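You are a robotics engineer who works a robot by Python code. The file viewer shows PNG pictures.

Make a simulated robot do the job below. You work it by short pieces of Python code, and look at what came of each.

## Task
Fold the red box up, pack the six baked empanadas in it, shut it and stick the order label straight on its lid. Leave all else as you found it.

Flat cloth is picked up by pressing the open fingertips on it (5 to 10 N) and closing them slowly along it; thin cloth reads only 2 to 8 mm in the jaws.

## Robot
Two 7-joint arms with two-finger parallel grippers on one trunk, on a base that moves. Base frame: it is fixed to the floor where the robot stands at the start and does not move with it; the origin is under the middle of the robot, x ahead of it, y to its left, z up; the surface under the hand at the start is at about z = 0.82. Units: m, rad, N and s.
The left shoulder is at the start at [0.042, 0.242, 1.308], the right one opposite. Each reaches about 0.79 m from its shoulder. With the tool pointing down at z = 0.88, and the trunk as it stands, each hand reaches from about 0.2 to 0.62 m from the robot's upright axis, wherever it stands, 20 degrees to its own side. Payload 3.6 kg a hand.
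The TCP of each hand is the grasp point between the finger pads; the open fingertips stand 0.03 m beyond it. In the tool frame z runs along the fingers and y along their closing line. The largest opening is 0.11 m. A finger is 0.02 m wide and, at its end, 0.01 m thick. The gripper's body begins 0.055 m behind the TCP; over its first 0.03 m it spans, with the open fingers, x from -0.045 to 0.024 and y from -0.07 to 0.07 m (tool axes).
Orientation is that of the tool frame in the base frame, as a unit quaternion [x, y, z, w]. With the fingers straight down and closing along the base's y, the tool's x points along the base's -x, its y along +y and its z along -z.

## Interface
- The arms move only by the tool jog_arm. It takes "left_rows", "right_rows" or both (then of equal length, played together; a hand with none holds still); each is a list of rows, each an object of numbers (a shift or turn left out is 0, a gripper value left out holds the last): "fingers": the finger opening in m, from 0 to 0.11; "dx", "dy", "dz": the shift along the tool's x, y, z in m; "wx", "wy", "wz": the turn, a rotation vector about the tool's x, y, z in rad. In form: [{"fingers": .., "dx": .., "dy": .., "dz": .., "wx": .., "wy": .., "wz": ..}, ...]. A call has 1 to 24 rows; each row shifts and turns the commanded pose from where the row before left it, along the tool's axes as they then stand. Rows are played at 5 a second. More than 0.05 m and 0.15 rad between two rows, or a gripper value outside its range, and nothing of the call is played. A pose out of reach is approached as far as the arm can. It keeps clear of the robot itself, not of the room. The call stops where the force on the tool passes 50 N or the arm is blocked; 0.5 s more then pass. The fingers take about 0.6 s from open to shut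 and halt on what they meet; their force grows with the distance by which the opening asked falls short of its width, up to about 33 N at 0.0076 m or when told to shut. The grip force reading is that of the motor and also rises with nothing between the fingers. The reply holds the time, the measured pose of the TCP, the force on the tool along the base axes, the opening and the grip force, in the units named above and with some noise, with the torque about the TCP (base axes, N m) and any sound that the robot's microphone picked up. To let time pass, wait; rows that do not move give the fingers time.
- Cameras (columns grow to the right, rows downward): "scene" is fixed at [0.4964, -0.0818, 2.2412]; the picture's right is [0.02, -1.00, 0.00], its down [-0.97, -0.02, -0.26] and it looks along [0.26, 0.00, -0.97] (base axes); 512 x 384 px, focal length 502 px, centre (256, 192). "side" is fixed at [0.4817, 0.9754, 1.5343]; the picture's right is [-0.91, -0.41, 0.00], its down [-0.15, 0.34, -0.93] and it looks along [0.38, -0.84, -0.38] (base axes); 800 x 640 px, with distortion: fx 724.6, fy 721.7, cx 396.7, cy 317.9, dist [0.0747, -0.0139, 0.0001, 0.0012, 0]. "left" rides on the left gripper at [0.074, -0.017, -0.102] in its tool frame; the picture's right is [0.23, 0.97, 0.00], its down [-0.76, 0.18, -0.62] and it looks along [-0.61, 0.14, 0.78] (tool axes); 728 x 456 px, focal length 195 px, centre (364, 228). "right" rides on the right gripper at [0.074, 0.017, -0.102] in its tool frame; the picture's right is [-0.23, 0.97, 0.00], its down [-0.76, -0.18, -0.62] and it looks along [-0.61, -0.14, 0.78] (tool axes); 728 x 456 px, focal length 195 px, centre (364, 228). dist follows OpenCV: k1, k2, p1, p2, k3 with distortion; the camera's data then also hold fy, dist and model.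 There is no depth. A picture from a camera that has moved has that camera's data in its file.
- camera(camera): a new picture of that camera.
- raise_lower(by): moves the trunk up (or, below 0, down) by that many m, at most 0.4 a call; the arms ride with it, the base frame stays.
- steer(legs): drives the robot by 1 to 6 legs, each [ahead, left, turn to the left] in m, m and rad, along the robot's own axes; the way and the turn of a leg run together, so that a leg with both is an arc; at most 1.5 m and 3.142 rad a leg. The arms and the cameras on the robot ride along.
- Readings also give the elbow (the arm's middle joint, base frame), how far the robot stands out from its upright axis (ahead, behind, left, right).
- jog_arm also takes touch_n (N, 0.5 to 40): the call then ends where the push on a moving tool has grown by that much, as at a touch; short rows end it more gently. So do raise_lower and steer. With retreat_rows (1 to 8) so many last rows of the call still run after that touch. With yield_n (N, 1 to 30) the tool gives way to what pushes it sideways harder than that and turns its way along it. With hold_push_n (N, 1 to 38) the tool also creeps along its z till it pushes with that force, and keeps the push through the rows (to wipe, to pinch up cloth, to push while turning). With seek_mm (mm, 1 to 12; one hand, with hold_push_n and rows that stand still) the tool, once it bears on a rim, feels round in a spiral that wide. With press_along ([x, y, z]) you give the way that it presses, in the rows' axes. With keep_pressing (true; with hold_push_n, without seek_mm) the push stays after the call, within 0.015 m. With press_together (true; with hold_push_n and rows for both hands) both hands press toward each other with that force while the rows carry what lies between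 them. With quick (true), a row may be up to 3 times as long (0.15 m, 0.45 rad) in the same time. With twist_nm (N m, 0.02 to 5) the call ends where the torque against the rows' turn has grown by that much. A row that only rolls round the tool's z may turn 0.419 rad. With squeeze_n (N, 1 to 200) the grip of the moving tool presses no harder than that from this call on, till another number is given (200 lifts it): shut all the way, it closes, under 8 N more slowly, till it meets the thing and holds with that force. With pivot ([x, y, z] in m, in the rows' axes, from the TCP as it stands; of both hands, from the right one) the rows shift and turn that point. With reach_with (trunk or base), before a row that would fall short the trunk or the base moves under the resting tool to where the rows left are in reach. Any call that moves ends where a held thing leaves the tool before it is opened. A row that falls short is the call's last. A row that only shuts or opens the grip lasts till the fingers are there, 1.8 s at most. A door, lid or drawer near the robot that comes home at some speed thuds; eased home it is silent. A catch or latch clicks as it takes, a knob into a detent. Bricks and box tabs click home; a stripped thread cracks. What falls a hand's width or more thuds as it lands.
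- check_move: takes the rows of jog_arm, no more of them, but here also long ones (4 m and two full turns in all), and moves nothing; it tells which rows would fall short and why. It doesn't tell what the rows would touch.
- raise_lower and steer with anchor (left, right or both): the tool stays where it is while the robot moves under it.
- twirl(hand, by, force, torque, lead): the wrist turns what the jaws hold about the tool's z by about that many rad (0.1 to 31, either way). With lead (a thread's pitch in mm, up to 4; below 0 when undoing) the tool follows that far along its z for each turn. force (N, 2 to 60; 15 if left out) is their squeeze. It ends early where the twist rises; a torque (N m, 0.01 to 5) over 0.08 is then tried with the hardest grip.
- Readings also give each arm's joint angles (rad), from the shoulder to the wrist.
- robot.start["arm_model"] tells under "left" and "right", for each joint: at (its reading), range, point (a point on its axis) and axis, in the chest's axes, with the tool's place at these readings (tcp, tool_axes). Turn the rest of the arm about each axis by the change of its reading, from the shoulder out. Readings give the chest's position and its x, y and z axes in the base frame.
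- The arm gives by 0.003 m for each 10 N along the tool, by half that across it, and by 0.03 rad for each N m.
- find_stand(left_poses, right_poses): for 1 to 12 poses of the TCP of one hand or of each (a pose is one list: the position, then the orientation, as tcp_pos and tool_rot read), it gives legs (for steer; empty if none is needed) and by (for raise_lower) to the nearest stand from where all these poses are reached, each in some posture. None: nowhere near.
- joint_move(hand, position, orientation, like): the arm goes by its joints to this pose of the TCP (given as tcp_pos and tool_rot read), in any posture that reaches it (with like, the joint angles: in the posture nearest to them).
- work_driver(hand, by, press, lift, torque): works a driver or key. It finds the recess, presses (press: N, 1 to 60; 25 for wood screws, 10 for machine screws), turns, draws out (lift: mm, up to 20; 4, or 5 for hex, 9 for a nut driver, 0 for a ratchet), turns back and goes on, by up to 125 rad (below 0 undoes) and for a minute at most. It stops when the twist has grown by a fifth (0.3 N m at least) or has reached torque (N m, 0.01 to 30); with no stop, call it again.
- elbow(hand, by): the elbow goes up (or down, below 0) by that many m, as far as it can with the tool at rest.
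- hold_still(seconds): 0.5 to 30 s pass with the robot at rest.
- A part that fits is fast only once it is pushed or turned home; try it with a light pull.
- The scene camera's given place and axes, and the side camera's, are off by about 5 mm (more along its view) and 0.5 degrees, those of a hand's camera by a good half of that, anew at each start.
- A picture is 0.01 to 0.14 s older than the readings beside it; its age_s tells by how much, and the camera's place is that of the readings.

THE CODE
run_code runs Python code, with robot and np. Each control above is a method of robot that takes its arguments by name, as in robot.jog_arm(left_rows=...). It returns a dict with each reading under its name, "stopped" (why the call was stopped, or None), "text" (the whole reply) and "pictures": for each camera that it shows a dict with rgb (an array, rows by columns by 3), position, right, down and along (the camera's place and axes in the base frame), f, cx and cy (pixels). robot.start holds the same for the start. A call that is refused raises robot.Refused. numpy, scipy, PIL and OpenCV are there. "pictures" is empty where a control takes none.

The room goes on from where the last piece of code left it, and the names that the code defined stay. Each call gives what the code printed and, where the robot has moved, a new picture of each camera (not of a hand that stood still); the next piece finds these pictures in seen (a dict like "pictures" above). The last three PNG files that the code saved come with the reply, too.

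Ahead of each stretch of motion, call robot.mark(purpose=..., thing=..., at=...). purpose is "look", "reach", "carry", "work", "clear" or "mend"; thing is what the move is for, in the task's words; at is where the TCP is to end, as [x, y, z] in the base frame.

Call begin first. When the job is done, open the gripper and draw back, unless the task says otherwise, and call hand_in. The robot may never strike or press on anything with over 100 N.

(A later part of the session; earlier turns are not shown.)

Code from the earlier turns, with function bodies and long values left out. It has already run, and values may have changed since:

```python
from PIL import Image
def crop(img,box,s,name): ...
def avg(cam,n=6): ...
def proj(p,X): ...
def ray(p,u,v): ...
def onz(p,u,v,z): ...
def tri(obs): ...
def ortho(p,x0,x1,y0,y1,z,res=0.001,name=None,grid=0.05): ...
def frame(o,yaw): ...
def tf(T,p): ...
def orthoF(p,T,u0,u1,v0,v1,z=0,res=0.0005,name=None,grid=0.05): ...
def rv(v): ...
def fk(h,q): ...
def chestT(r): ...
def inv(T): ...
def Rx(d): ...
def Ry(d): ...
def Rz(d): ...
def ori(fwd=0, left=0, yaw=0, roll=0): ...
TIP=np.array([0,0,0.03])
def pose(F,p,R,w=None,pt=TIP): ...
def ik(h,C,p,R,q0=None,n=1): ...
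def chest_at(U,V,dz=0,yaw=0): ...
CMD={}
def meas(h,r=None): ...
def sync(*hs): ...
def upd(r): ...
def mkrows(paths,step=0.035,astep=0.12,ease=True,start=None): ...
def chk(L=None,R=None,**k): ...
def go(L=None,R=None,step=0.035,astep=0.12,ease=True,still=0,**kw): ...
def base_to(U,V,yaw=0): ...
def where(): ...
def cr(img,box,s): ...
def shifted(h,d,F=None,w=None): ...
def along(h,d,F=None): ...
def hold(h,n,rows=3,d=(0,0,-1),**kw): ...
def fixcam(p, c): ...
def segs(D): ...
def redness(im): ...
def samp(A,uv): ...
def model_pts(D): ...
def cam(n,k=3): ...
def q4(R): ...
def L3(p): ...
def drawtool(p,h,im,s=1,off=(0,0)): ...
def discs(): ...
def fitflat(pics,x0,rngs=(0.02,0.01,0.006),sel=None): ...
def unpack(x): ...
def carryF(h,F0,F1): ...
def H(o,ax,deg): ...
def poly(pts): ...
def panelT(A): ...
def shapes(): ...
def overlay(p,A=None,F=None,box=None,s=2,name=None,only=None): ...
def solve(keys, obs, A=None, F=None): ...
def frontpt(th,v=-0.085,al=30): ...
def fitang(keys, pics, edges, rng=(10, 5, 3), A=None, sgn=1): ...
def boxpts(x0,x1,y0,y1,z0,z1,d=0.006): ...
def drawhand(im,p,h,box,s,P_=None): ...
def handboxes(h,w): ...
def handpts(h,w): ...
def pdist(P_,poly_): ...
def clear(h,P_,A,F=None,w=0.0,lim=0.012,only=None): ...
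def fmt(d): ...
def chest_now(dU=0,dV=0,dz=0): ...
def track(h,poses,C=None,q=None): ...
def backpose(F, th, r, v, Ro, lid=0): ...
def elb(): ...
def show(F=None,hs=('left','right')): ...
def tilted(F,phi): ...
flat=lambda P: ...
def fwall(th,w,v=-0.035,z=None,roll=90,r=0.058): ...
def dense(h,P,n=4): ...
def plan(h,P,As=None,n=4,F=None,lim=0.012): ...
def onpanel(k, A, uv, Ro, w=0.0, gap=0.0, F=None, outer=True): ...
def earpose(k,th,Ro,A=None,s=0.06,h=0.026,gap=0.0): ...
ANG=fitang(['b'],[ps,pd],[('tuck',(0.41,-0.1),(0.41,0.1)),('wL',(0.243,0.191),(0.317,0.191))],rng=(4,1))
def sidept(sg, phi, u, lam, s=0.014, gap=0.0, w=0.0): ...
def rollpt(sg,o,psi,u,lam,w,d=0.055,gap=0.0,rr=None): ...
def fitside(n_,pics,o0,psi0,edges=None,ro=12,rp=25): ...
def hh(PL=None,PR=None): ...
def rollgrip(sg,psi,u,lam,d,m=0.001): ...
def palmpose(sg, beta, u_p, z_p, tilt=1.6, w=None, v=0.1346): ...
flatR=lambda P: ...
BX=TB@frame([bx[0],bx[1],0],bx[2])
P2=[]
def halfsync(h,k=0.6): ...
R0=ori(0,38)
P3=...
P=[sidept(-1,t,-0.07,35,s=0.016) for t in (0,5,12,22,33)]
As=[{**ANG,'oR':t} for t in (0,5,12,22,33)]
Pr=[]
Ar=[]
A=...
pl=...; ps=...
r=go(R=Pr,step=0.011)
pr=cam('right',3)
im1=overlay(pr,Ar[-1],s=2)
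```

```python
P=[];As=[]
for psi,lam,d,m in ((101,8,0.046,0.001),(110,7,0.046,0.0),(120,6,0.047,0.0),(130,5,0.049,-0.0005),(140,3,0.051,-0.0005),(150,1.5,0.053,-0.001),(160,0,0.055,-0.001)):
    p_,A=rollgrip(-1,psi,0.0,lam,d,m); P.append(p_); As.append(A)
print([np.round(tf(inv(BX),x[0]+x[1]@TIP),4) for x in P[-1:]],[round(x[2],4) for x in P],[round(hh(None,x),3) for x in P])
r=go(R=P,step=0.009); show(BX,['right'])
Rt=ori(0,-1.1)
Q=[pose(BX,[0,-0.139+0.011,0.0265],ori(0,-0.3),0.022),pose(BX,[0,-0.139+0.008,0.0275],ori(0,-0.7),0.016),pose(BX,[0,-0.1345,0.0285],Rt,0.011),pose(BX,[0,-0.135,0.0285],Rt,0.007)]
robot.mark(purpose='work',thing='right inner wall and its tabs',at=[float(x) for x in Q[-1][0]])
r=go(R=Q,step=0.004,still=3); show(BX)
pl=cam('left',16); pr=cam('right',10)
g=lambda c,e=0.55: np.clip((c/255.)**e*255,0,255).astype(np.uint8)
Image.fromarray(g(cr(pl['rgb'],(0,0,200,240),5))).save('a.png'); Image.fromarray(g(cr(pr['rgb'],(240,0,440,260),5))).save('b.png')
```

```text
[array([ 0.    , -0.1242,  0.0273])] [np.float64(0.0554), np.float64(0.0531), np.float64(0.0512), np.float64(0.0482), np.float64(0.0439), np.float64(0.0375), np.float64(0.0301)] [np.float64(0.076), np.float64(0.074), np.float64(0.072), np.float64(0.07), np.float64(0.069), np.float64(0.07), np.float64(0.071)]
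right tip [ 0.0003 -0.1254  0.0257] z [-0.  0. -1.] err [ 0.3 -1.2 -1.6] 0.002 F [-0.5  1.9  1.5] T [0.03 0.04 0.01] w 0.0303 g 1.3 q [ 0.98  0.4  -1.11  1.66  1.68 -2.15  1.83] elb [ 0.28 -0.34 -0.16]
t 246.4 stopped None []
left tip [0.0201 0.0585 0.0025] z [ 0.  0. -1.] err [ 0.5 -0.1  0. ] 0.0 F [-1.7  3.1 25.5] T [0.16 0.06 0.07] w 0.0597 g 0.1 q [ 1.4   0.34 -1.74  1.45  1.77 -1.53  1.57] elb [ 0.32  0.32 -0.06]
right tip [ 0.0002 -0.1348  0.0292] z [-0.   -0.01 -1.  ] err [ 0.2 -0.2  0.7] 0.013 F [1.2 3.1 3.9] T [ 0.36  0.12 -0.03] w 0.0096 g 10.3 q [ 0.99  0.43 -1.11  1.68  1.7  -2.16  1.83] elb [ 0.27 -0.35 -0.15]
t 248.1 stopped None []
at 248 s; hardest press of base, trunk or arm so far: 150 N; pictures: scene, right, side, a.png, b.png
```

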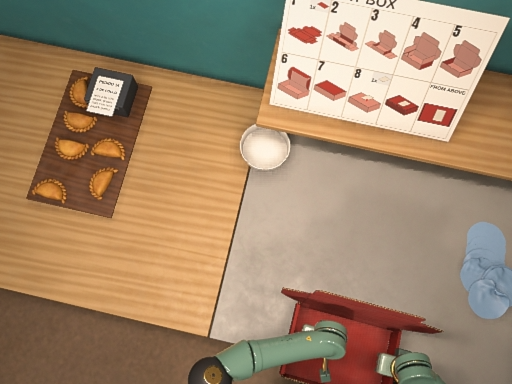

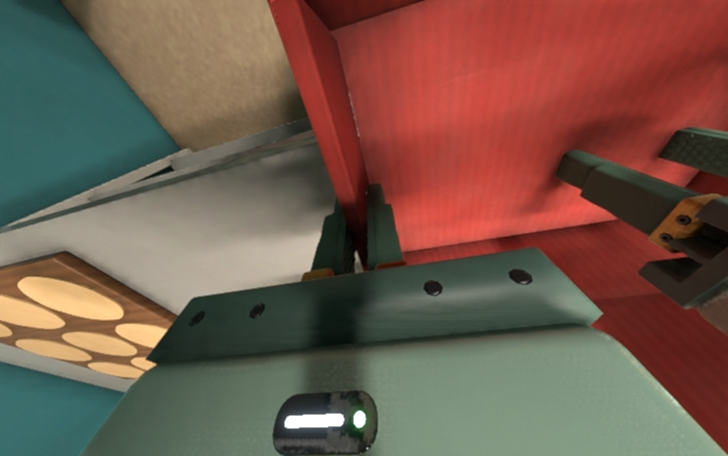

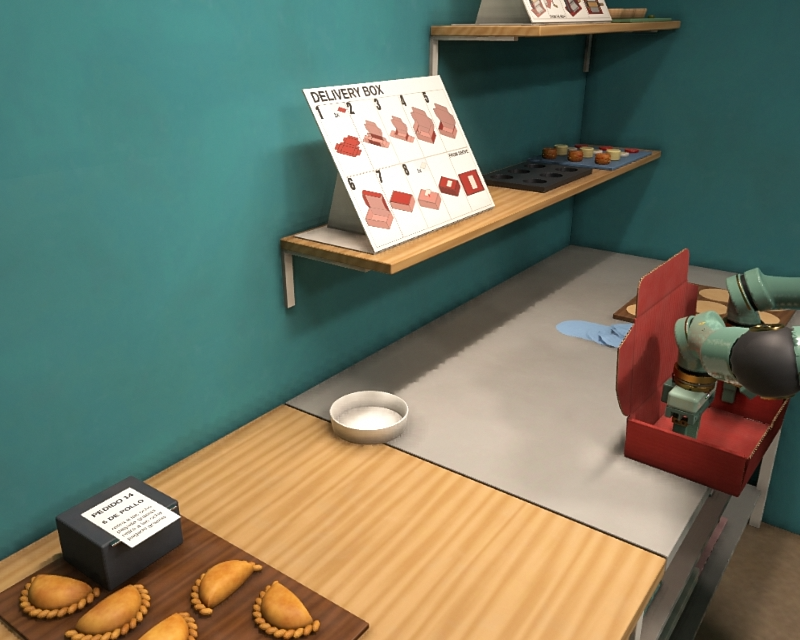

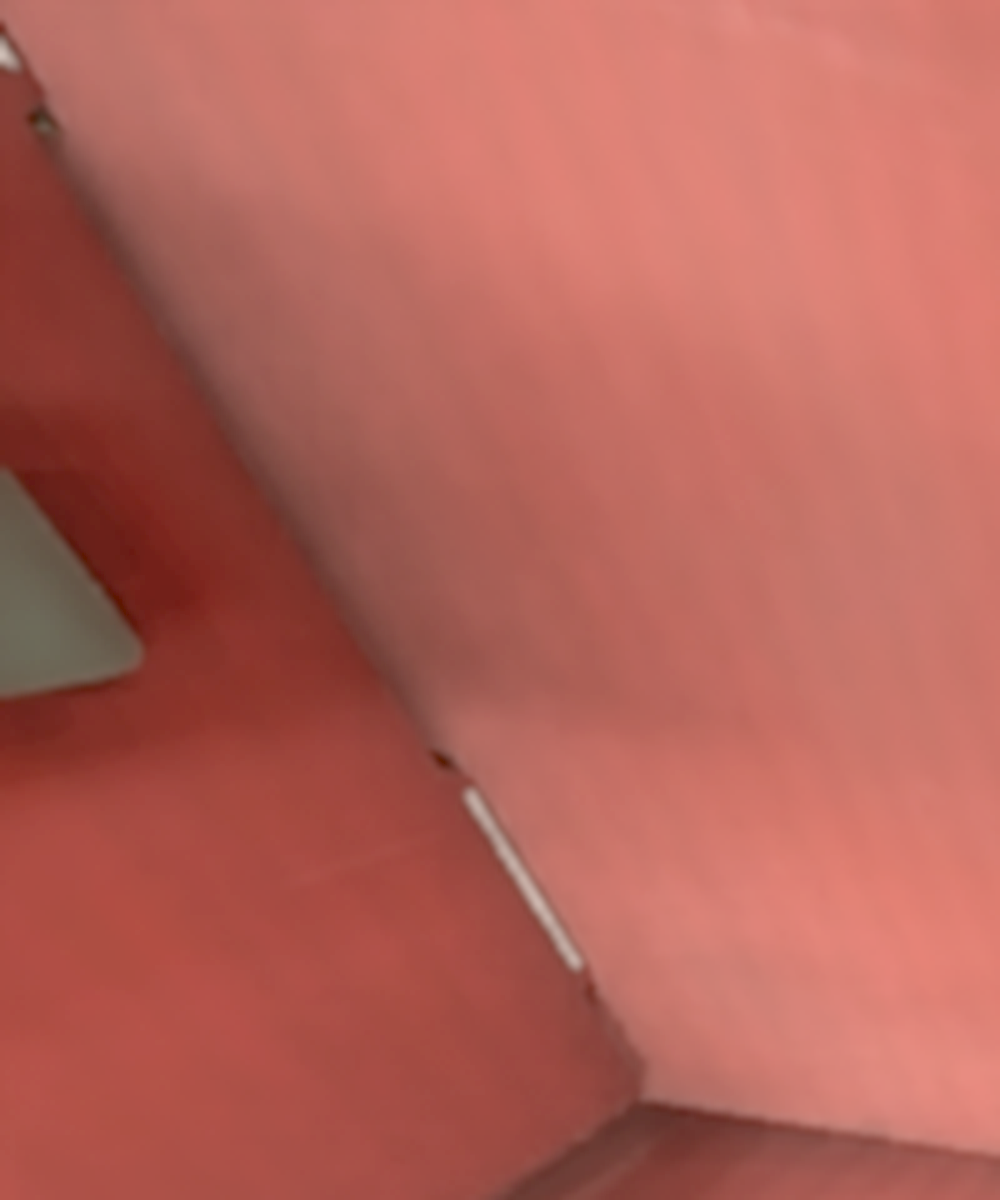

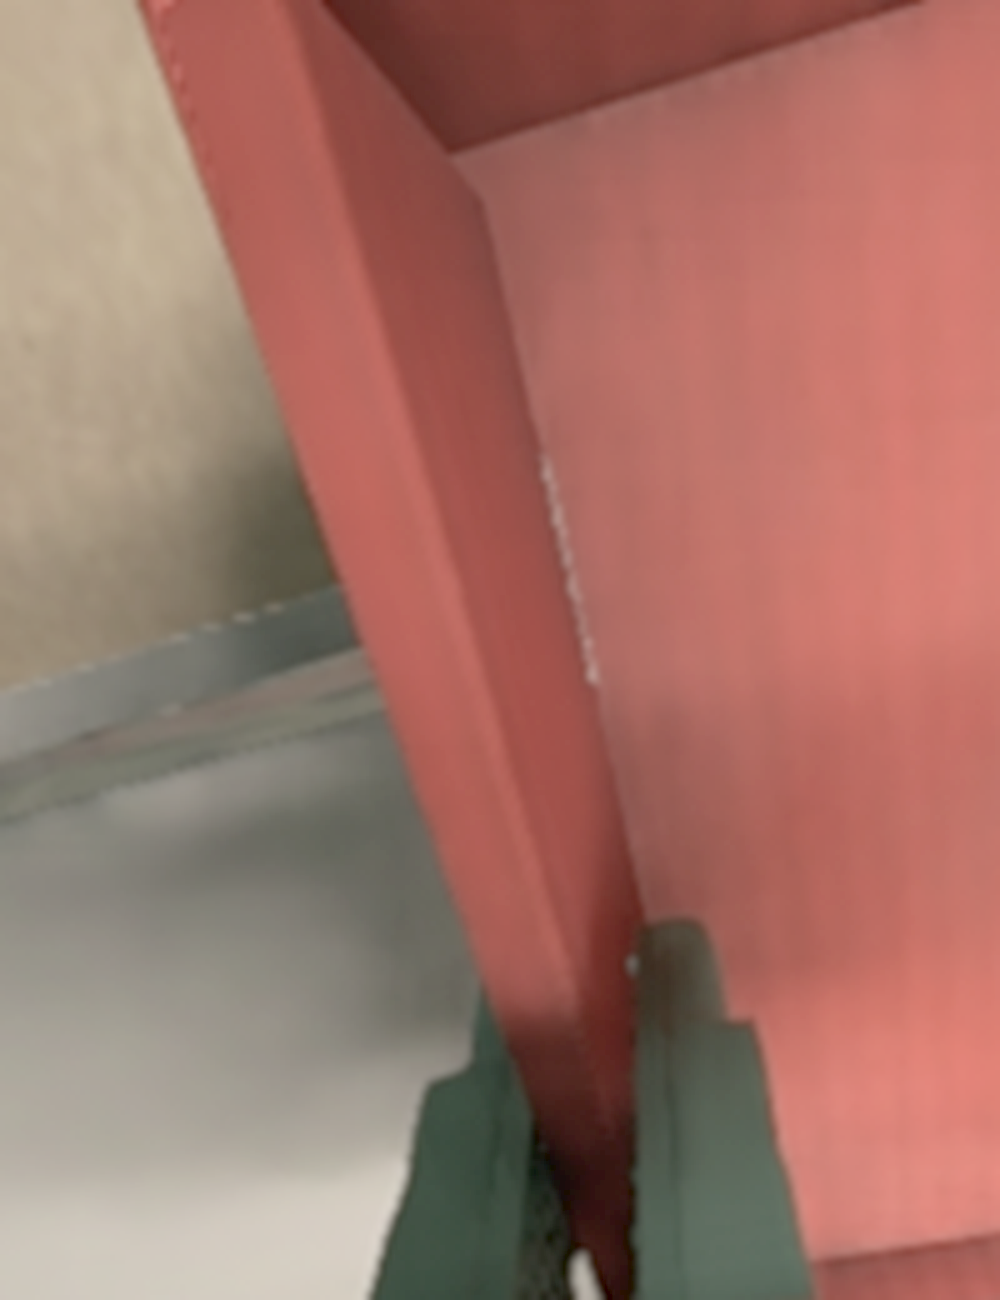

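```python
Rt=ori(0,-1.8)
r=go(R=[pose(BX,[0,-0.1365,0.0305],Rt,0.0035)],step=0.002,still=3); show(BX)
pl=cam('left',16); pr=cam('right',10)
Image.fromarray(g(cr(pl['rgb'],(0,0,200,240),5))).save('a.png'); Image.fromarray(g(cr(pr['rgb'],(240,0,440,260),5))).save('b.png')
```

```text
left tip [0.0201 0.0584 0.0025] z [ 0.  0. -1.] err [ 0.6 -0.2  0. ] 0.0 F [-1.9  3.5 25.8] T [0.17 0.07 0.07] w 0.0597 g 0.1 q [ 1.4   0.34 -1.74  1.45  1.78 -1.53  1.57] elb [ 0.32  0.32 -0.06]
right tip [ 0.0002 -0.1354  0.0292] z [-0.   -0.01 -1.  ] err [ 0.2  0.6 -1.3] 0.017 F [ 3.2  4.  -2.6] T [ 0.47 -0.08 -0.01] w 0.0092 g 24.1 q [ 0.99  0.43 -1.11  1.67  1.7  -2.17  1.84] elb [ 0.27 -0.35 -0.15]
t 249.2 stopped None []
at 249 s; hardest press of base, trunk or arm so far: 150 N; pictures: scene, side, a.png, b.png
```

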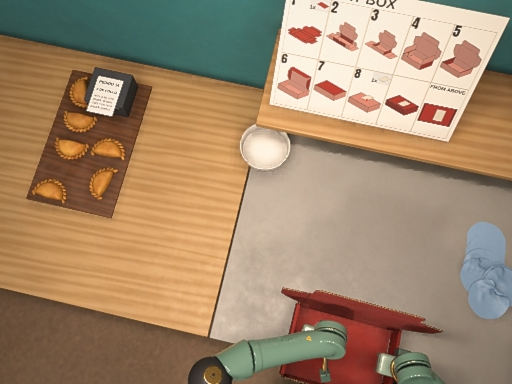

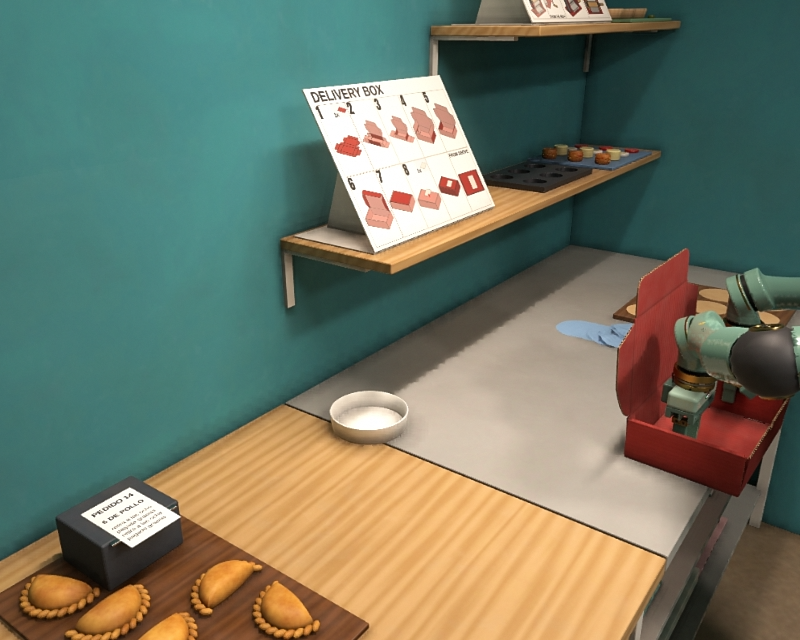

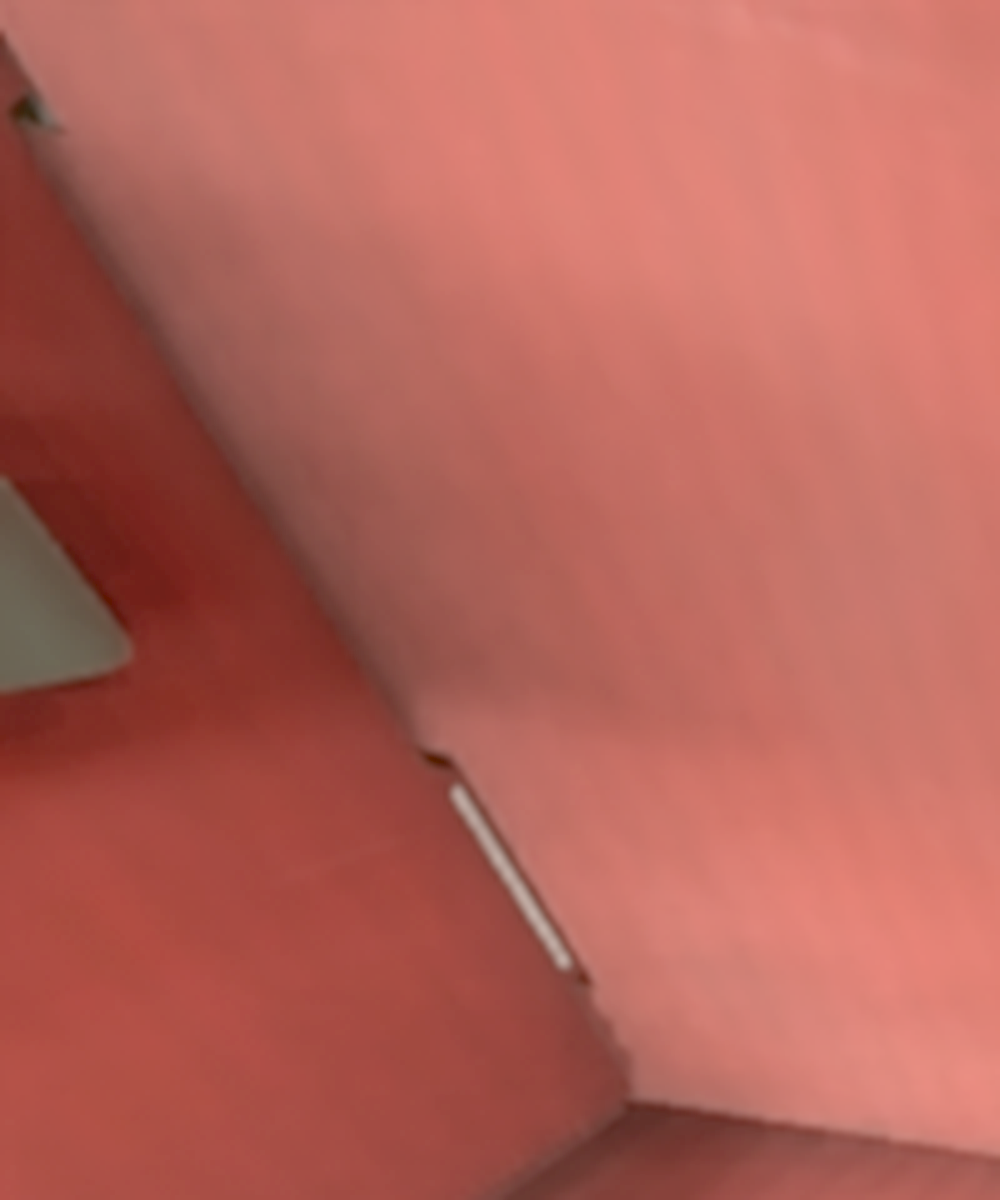

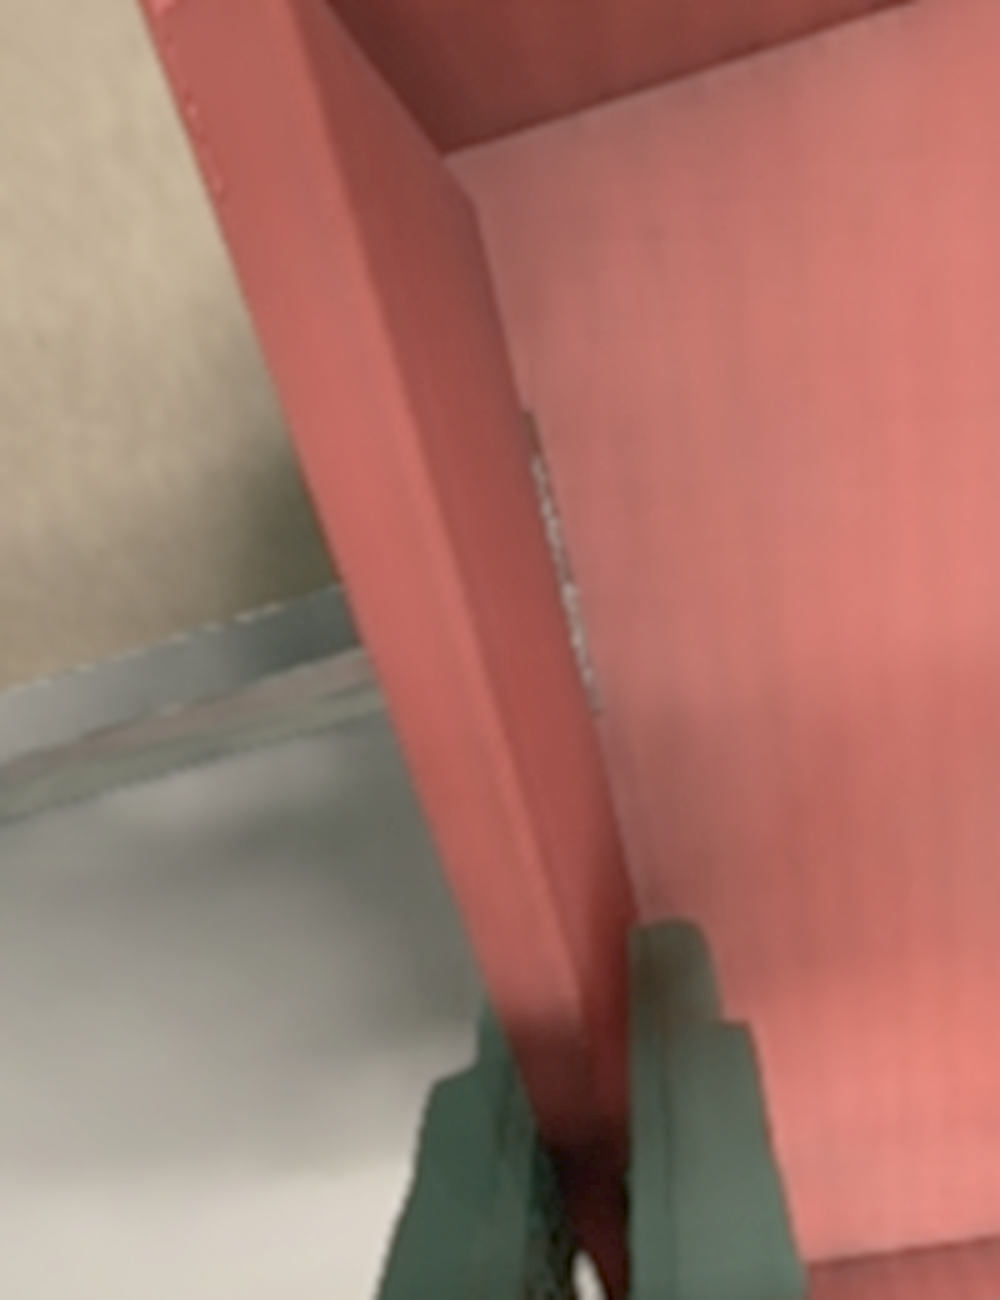

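```python
r=go(R=[pose(BX,[0,-0.1365,0.021],Rt,None),pose(BX,[0,-0.1365,0.006],Rt,0.0068)],step=0.004,ease=False,still=2); show(BX); print(r['text'][-400:])
pl=cam('left',16); pr=cam('right',10)
Image.fromarray(g(cr(pl['rgb'],(0,0,200,240),5))).save('a.png'); Image.fromarray(g(cr(pr['rgb'],(240,0,440,260),5))).save('b.png')
```

```text
left tip [0.02   0.0584 0.0025] z [ 0.  0. -1.] err [ 0.5 -0.2  0. ] 0.0 F [ 0.3  2.7 25.4] T [0.11 0.04 0.08] w 0.0597 g 0.0 q [ 1.4   0.34 -1.74  1.45  1.77 -1.53  1.57] elb [ 0.32  0.32 -0.06]
right tip [ 0.0009 -0.1355  0.0104] z [ 0.   -0.02 -1.  ] err [0.8 0.5 4.4] 0.016 F [-0.9  1.2 13.3] T [ 0.41 -0.   -0.05] w 0.0096 g 11.9 q [ 0.96  0.42 -1.11  1.63  1.63 -2.12  1.78] elb [ 0.27 -0.34 -0.16]
t 251.1 stopped None ['heard: click, click']
urn about the tool's z of: [1.222, -4.712]
trunk travel left (down, up): [-0.335, 0.428]
robot x, y, heading: [-0.0139, -0.2289, -0.208]
stands out: [0.539, 0.282, 0.389, 0.417]
chest position: [0.0256, -0.2365, 1.2221]
chest axes: [[0.9718, -0.2055, -0.1158], [0.2069, 0.9784, -0.0003], [0.1133, -0.0236, 0.9933]]
heard: click, click
hardest press of base, trunk or arm so far: 150 N
stops so far: 1
at 251 s; hardest press of base, trunk or arm so far: 150 N; pictures: scene, right, side, a.png, b.png
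```

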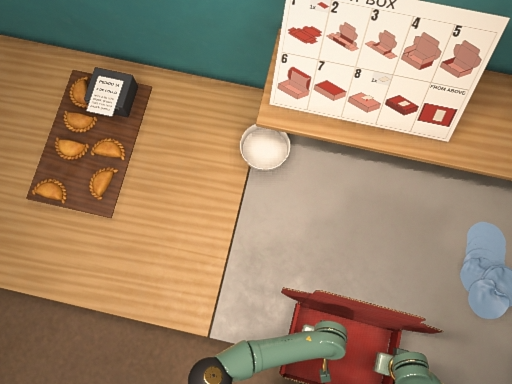

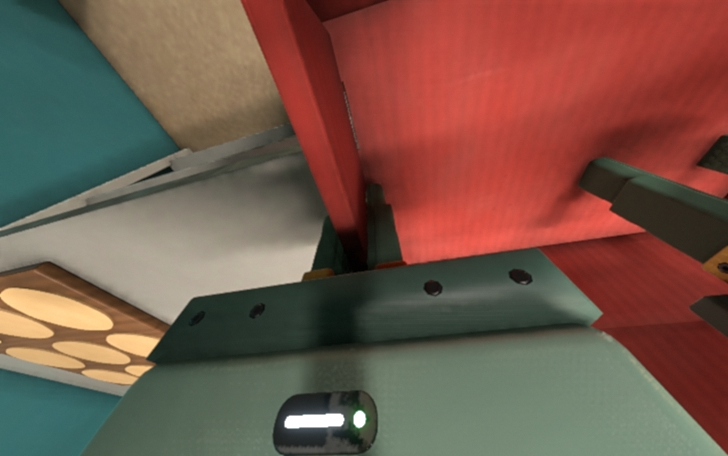

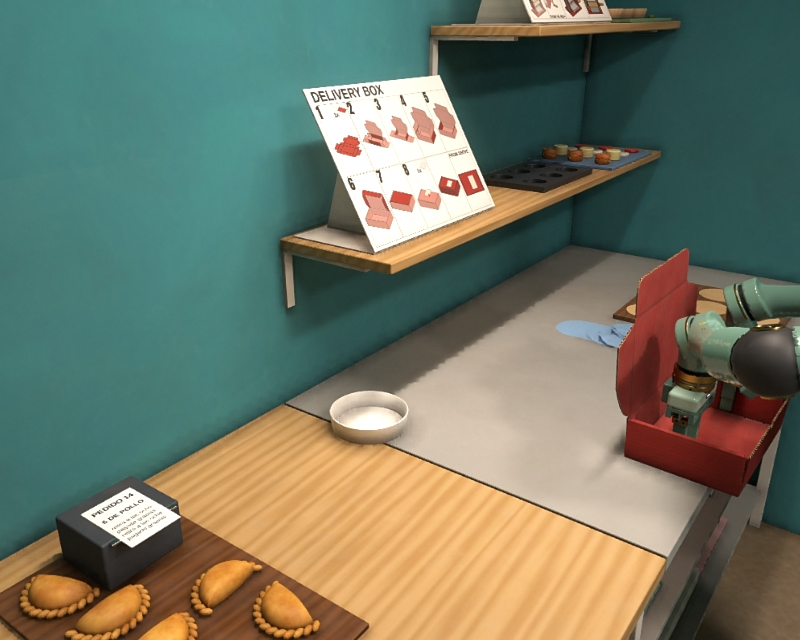

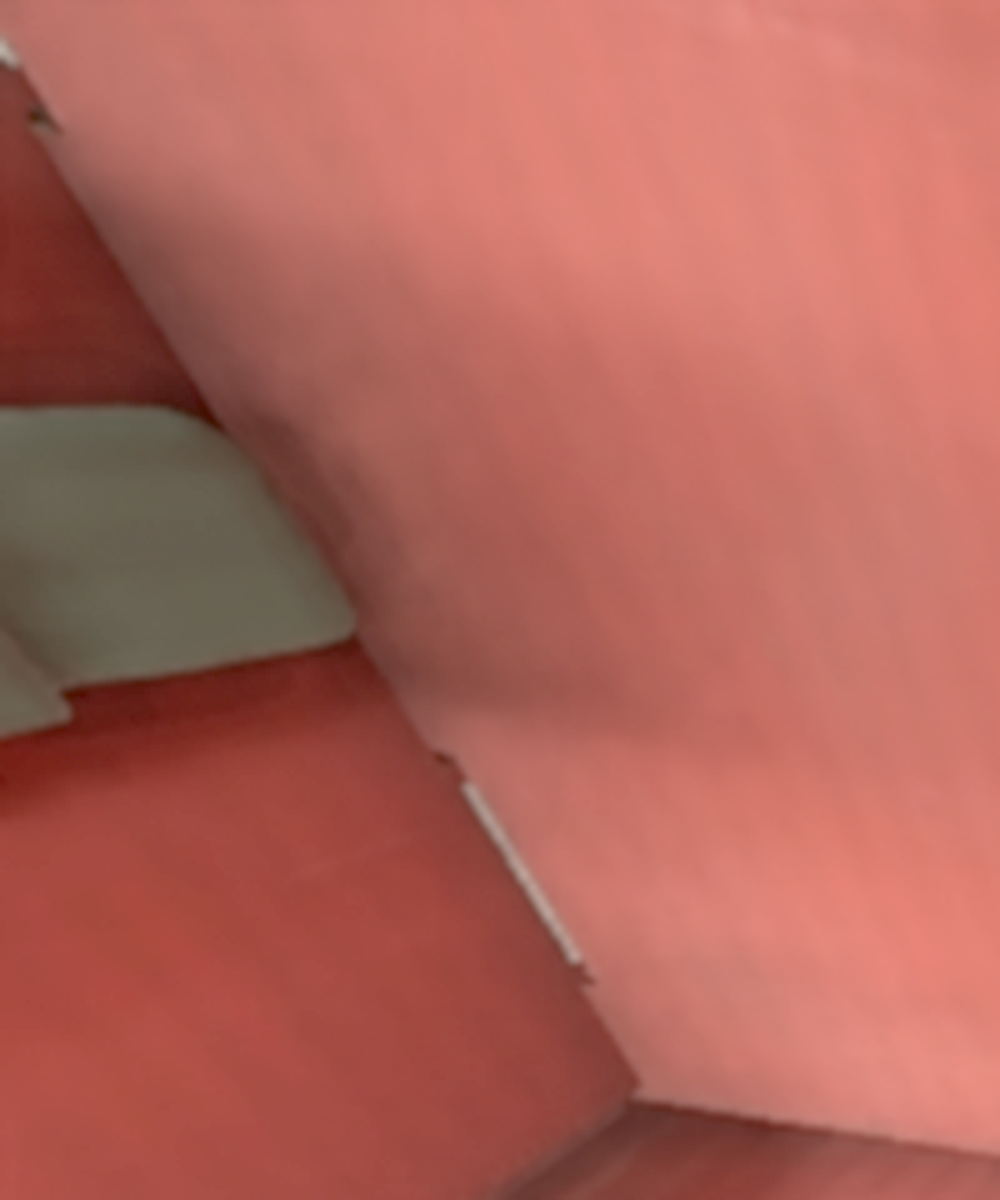

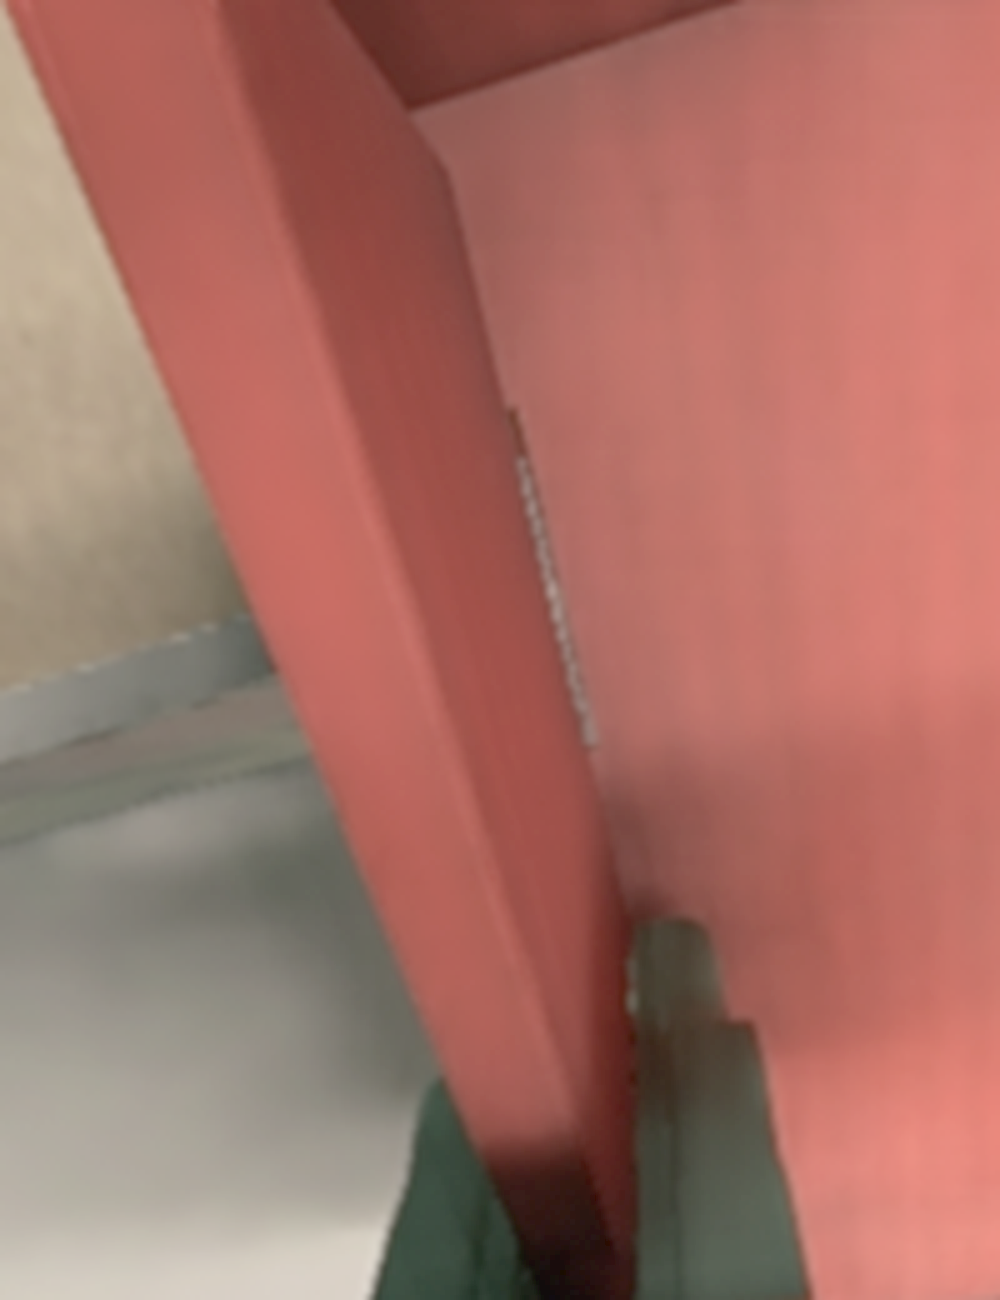

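```python
robot.mark(purpose='clear',thing='right wall of the red box',at=[float(x) for x in tf(BX,[0,-0.134,0.05])])
r=go(R=[pose(BX,[0,-0.134,0.014],ori(0,-0.5),0.032)],step=0.004,still=2); show(BX)
pl=cam('left',24); pr=cam('right',16)
Image.fromarray(g(cr(pl['rgb'],(0,0,200,240),5))).save('a.png'); Image.fromarray(g(cr(pr['rgb'],(240,0,440,260),5))).save('b.png')
Image.fromarray(g(cr(pr['rgb'],(540,0,728,240),5),0.45)).save('c.png')
```

```text
left tip [0.0202 0.0583 0.0025] z [ 0.  0. -1.] err [ 0.6 -0.3  0. ] 0.0 F [-1.5  4.4 26.1] T [0.16 0.06 0.06] w 0.0597 g 0.1 q [ 1.4   0.34 -1.74  1.45  1.77 -1.53  1.57] elb [ 0.32  0.32 -0.06]
right tip [-0.0027 -0.1342  0.0122] z [-0.   -0.01 -1.  ] err [-2.7 -0.1 -1.8] 0.004 F [-0.1  0.1  1. ] T [0.02 0.   0.  ] w 0.0314 g 0.0 q [ 0.94  0.41 -1.09  1.64  1.64 -2.13  1.78] elb [ 0.27 -0.34 -0.16]
t 252.4 stopped None []
at 252 s; hardest press of base, trunk or arm so far: 150 N; pictures: scene, right, side, a.png, b.png, c.png
```

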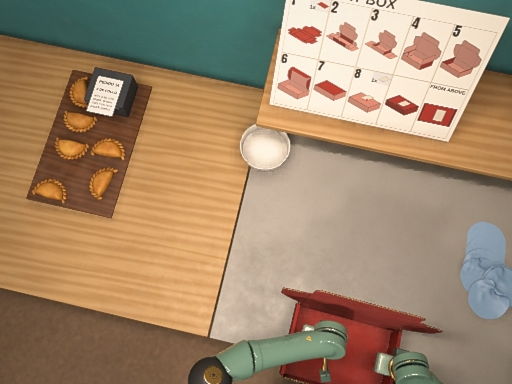

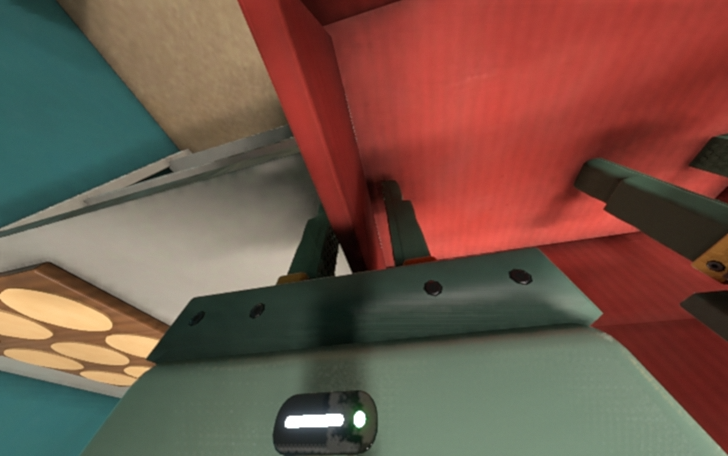

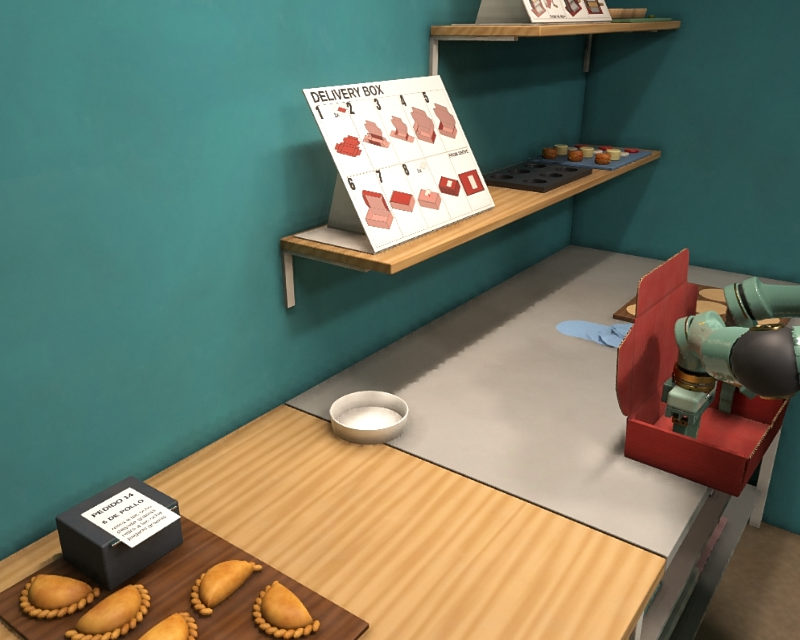

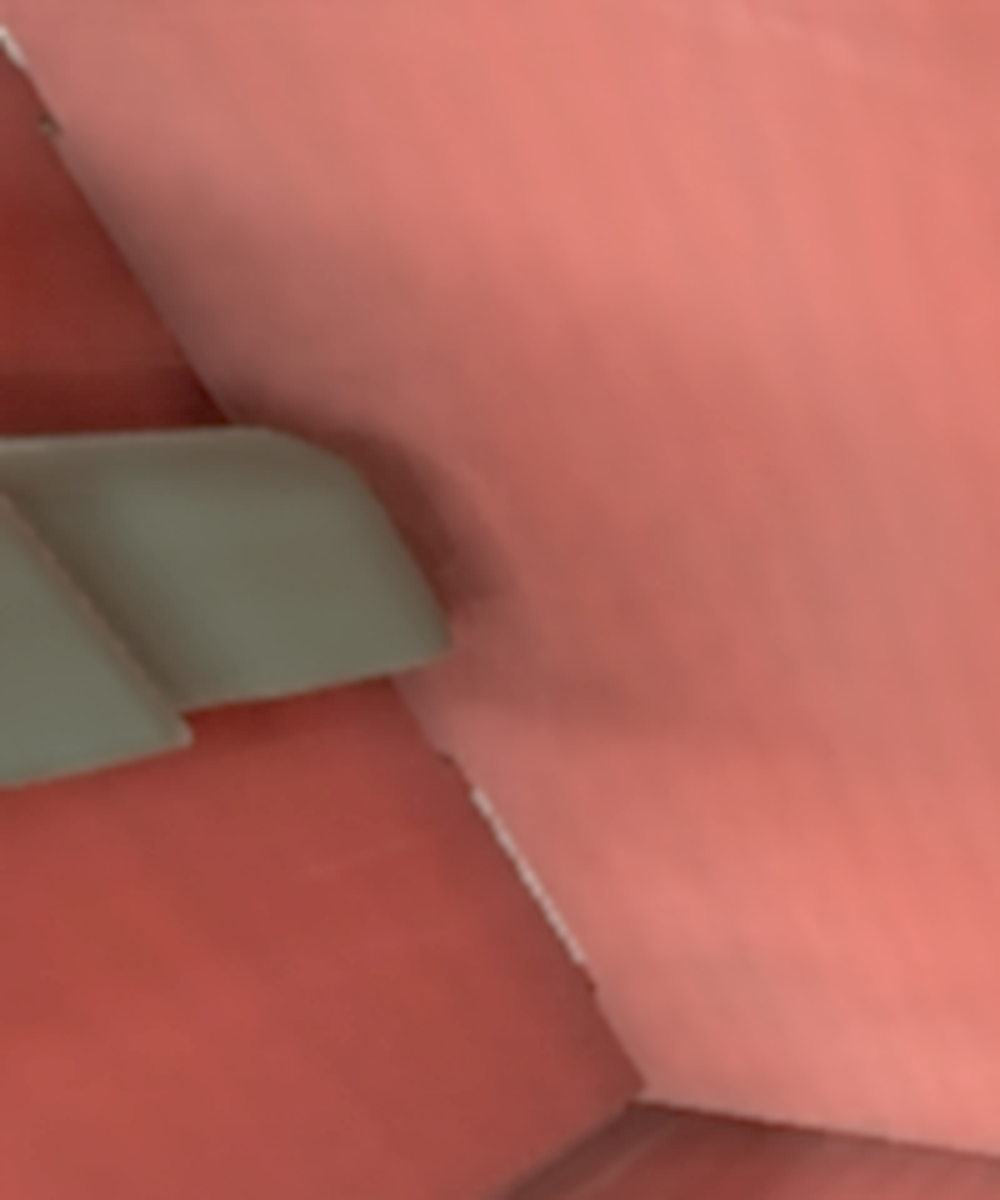

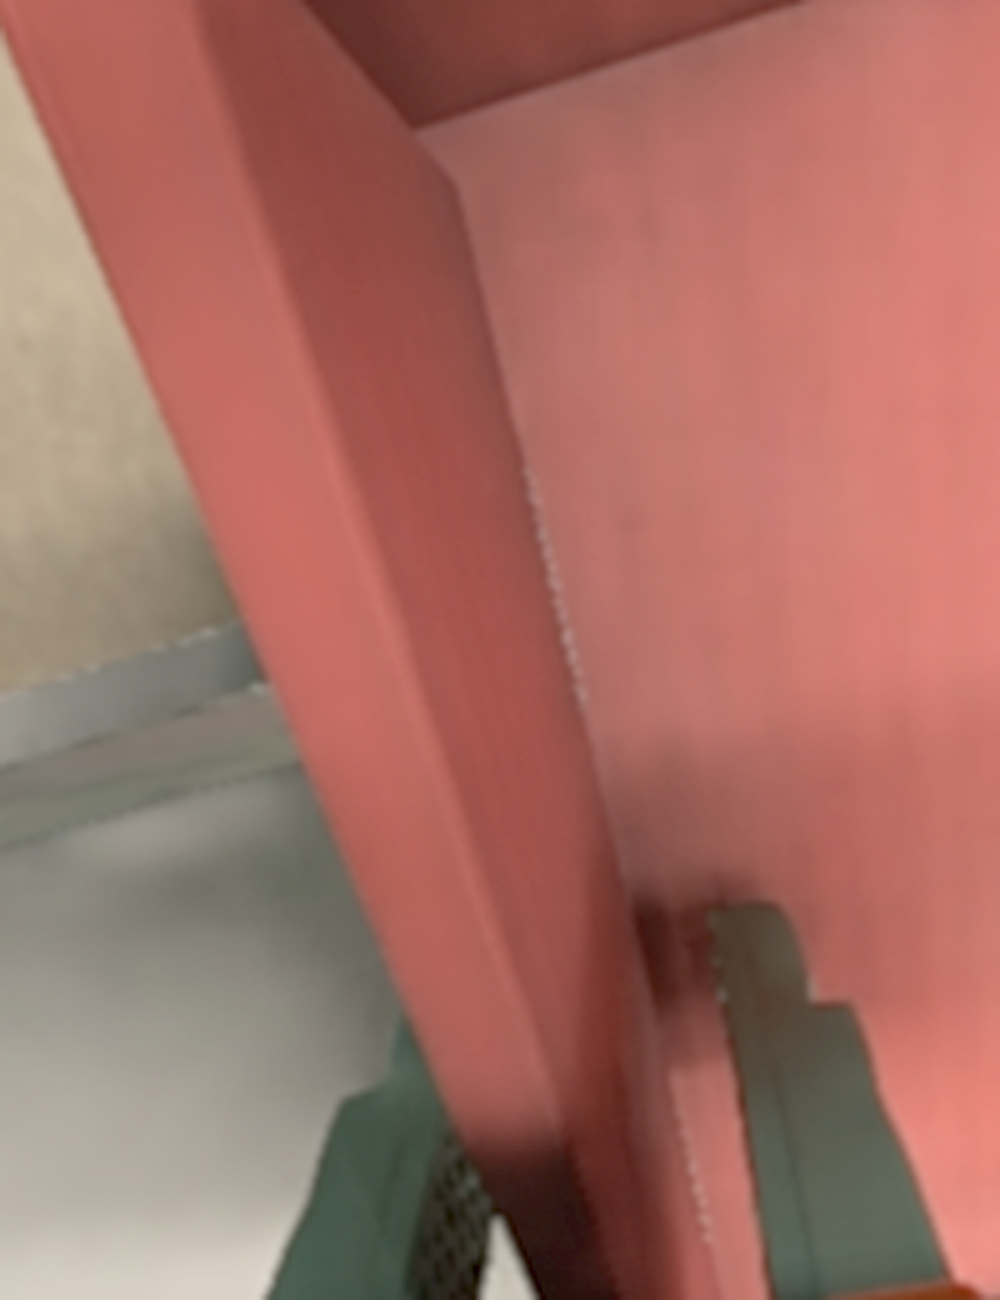

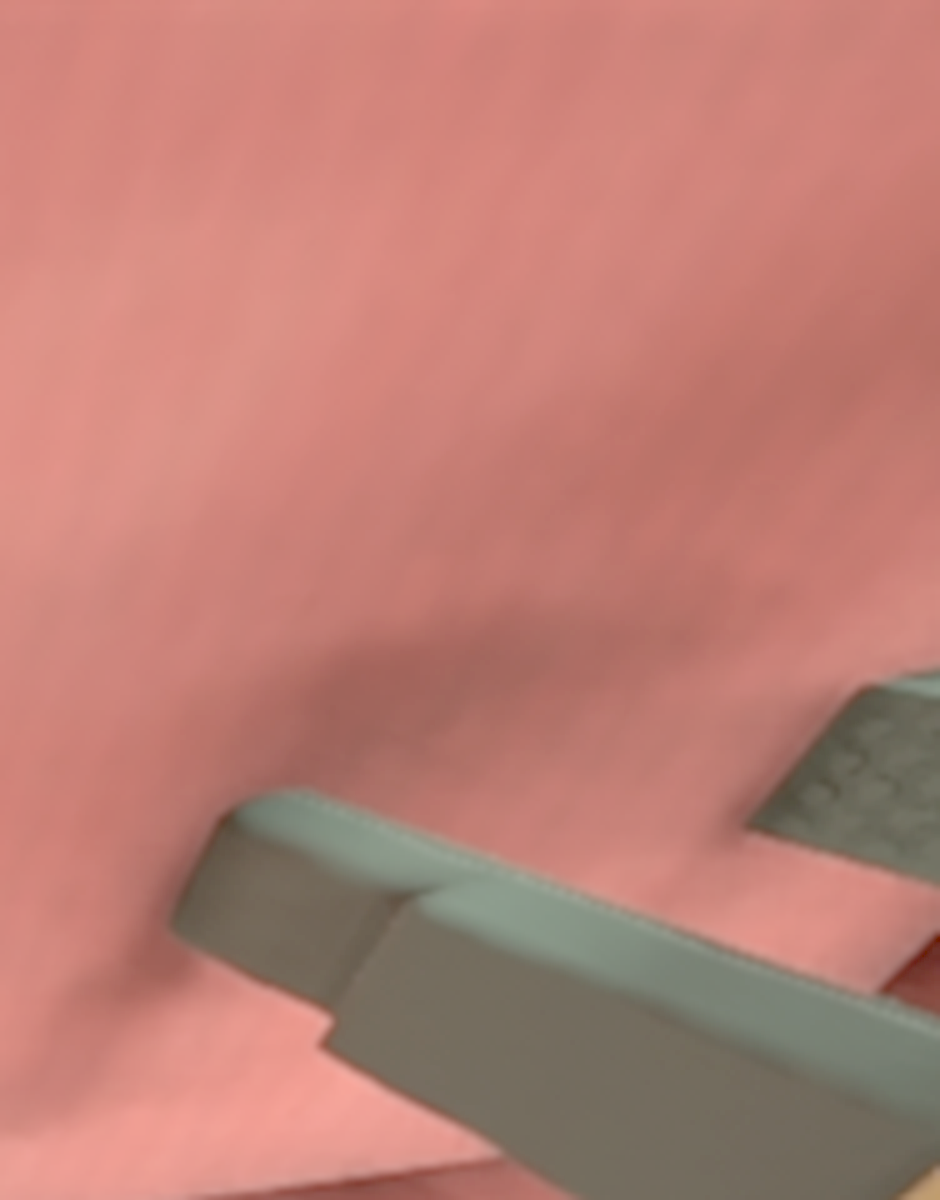

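```python
HEARD=[]
def avg(cam,n=6):
    rs=[robot.camera(camera=cam) for i in range(n)]
    for x in rs:
        if x['text'].strip()!='taken': HEARD.append(x['text']); print('camera reply:',x['text'])
    ps=[x['pictures'][cam] for x in rs]
    p=dict(ps[-1]); p['rgb']=np.mean([q['rgb'].astype(float) for q in ps],0).round().astype(np.uint8); return p
Rp=ori(0,-7)
P=[pose(BX,[0,-0.134,0.05],ori(0,-2),0.032),pose(BX,[0,-0.133,0.088],ori(0,-5),0.032),pose(BX,[0,-0.132,0.093],Rp,0.0),pose(BX,[0.0,-0.1315,0.084],Rp,0.0)]
print([round(hh(None,x),3) for x in P])
robot.mark(purpose='work',thing='top of the right inner wall',at=[float(x) for x in tf(BX,[0,-0.128,0.105])])
r=go(R=P,step=[0.025,0.025,0.003,0.005]); show(BX,['right'])
r=go(R=[pose(BX,[0.0,-0.1315,0.068],Rp,0.0)],step=0.004,ease=False,still=1); show(BX)
pl=cam('left',16); Image.fromarray(g(cr(pl['rgb'],(0,0,200,240),5))).save('a.png')
```

```text
[np.float64(0.078), np.float64(0.08), np.float64(0.075), np.float64(0.073)]
right tip [ 0.0004 -0.1312  0.0837] z [-0.   -0.12 -0.99] err [ 0.5  0.4 -0.3] 0.009 F [-0.4 -0.1 -0.2] T [-0.    0.01  0.01] w 0.0 g 25.6 q [ 1.19  0.4  -1.23  1.7   1.97 -2.37  2.08] elb [ 0.3  -0.34 -0.1 ]
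t 254.3 stopped None []
left tip [0.0202 0.0583 0.0025] z [ 0.01  0.   -1.  ] err [ 0.5 -0.3  0. ] 0.004 F [-0.4  3.9 28.7] T [0.16 0.11 0.05] w 0.0597 g 0.0 q [ 1.4   0.34 -1.74  1.45  1.77 -1.53  1.57] elb [ 0.33  0.32 -0.06]
right tip [ 0.0002 -0.1304  0.075 ] z [ 0.   -0.12 -0.99] err [0.1 1.1 7. ] 0.007 F [-1.1 -0.4 20.6] T [-0.13  0.14  0.  ] w 0.0 g 25.5 q [ 1.16  0.39 -1.23  1.68  1.93 -2.35  2.06] elb [ 0.31 -0.34 -0.11]
t 255.6 stopped None []
at 256 s; hardest press of base, trunk or arm so far: 150 N; pictures: scene, right, side, a.png
```

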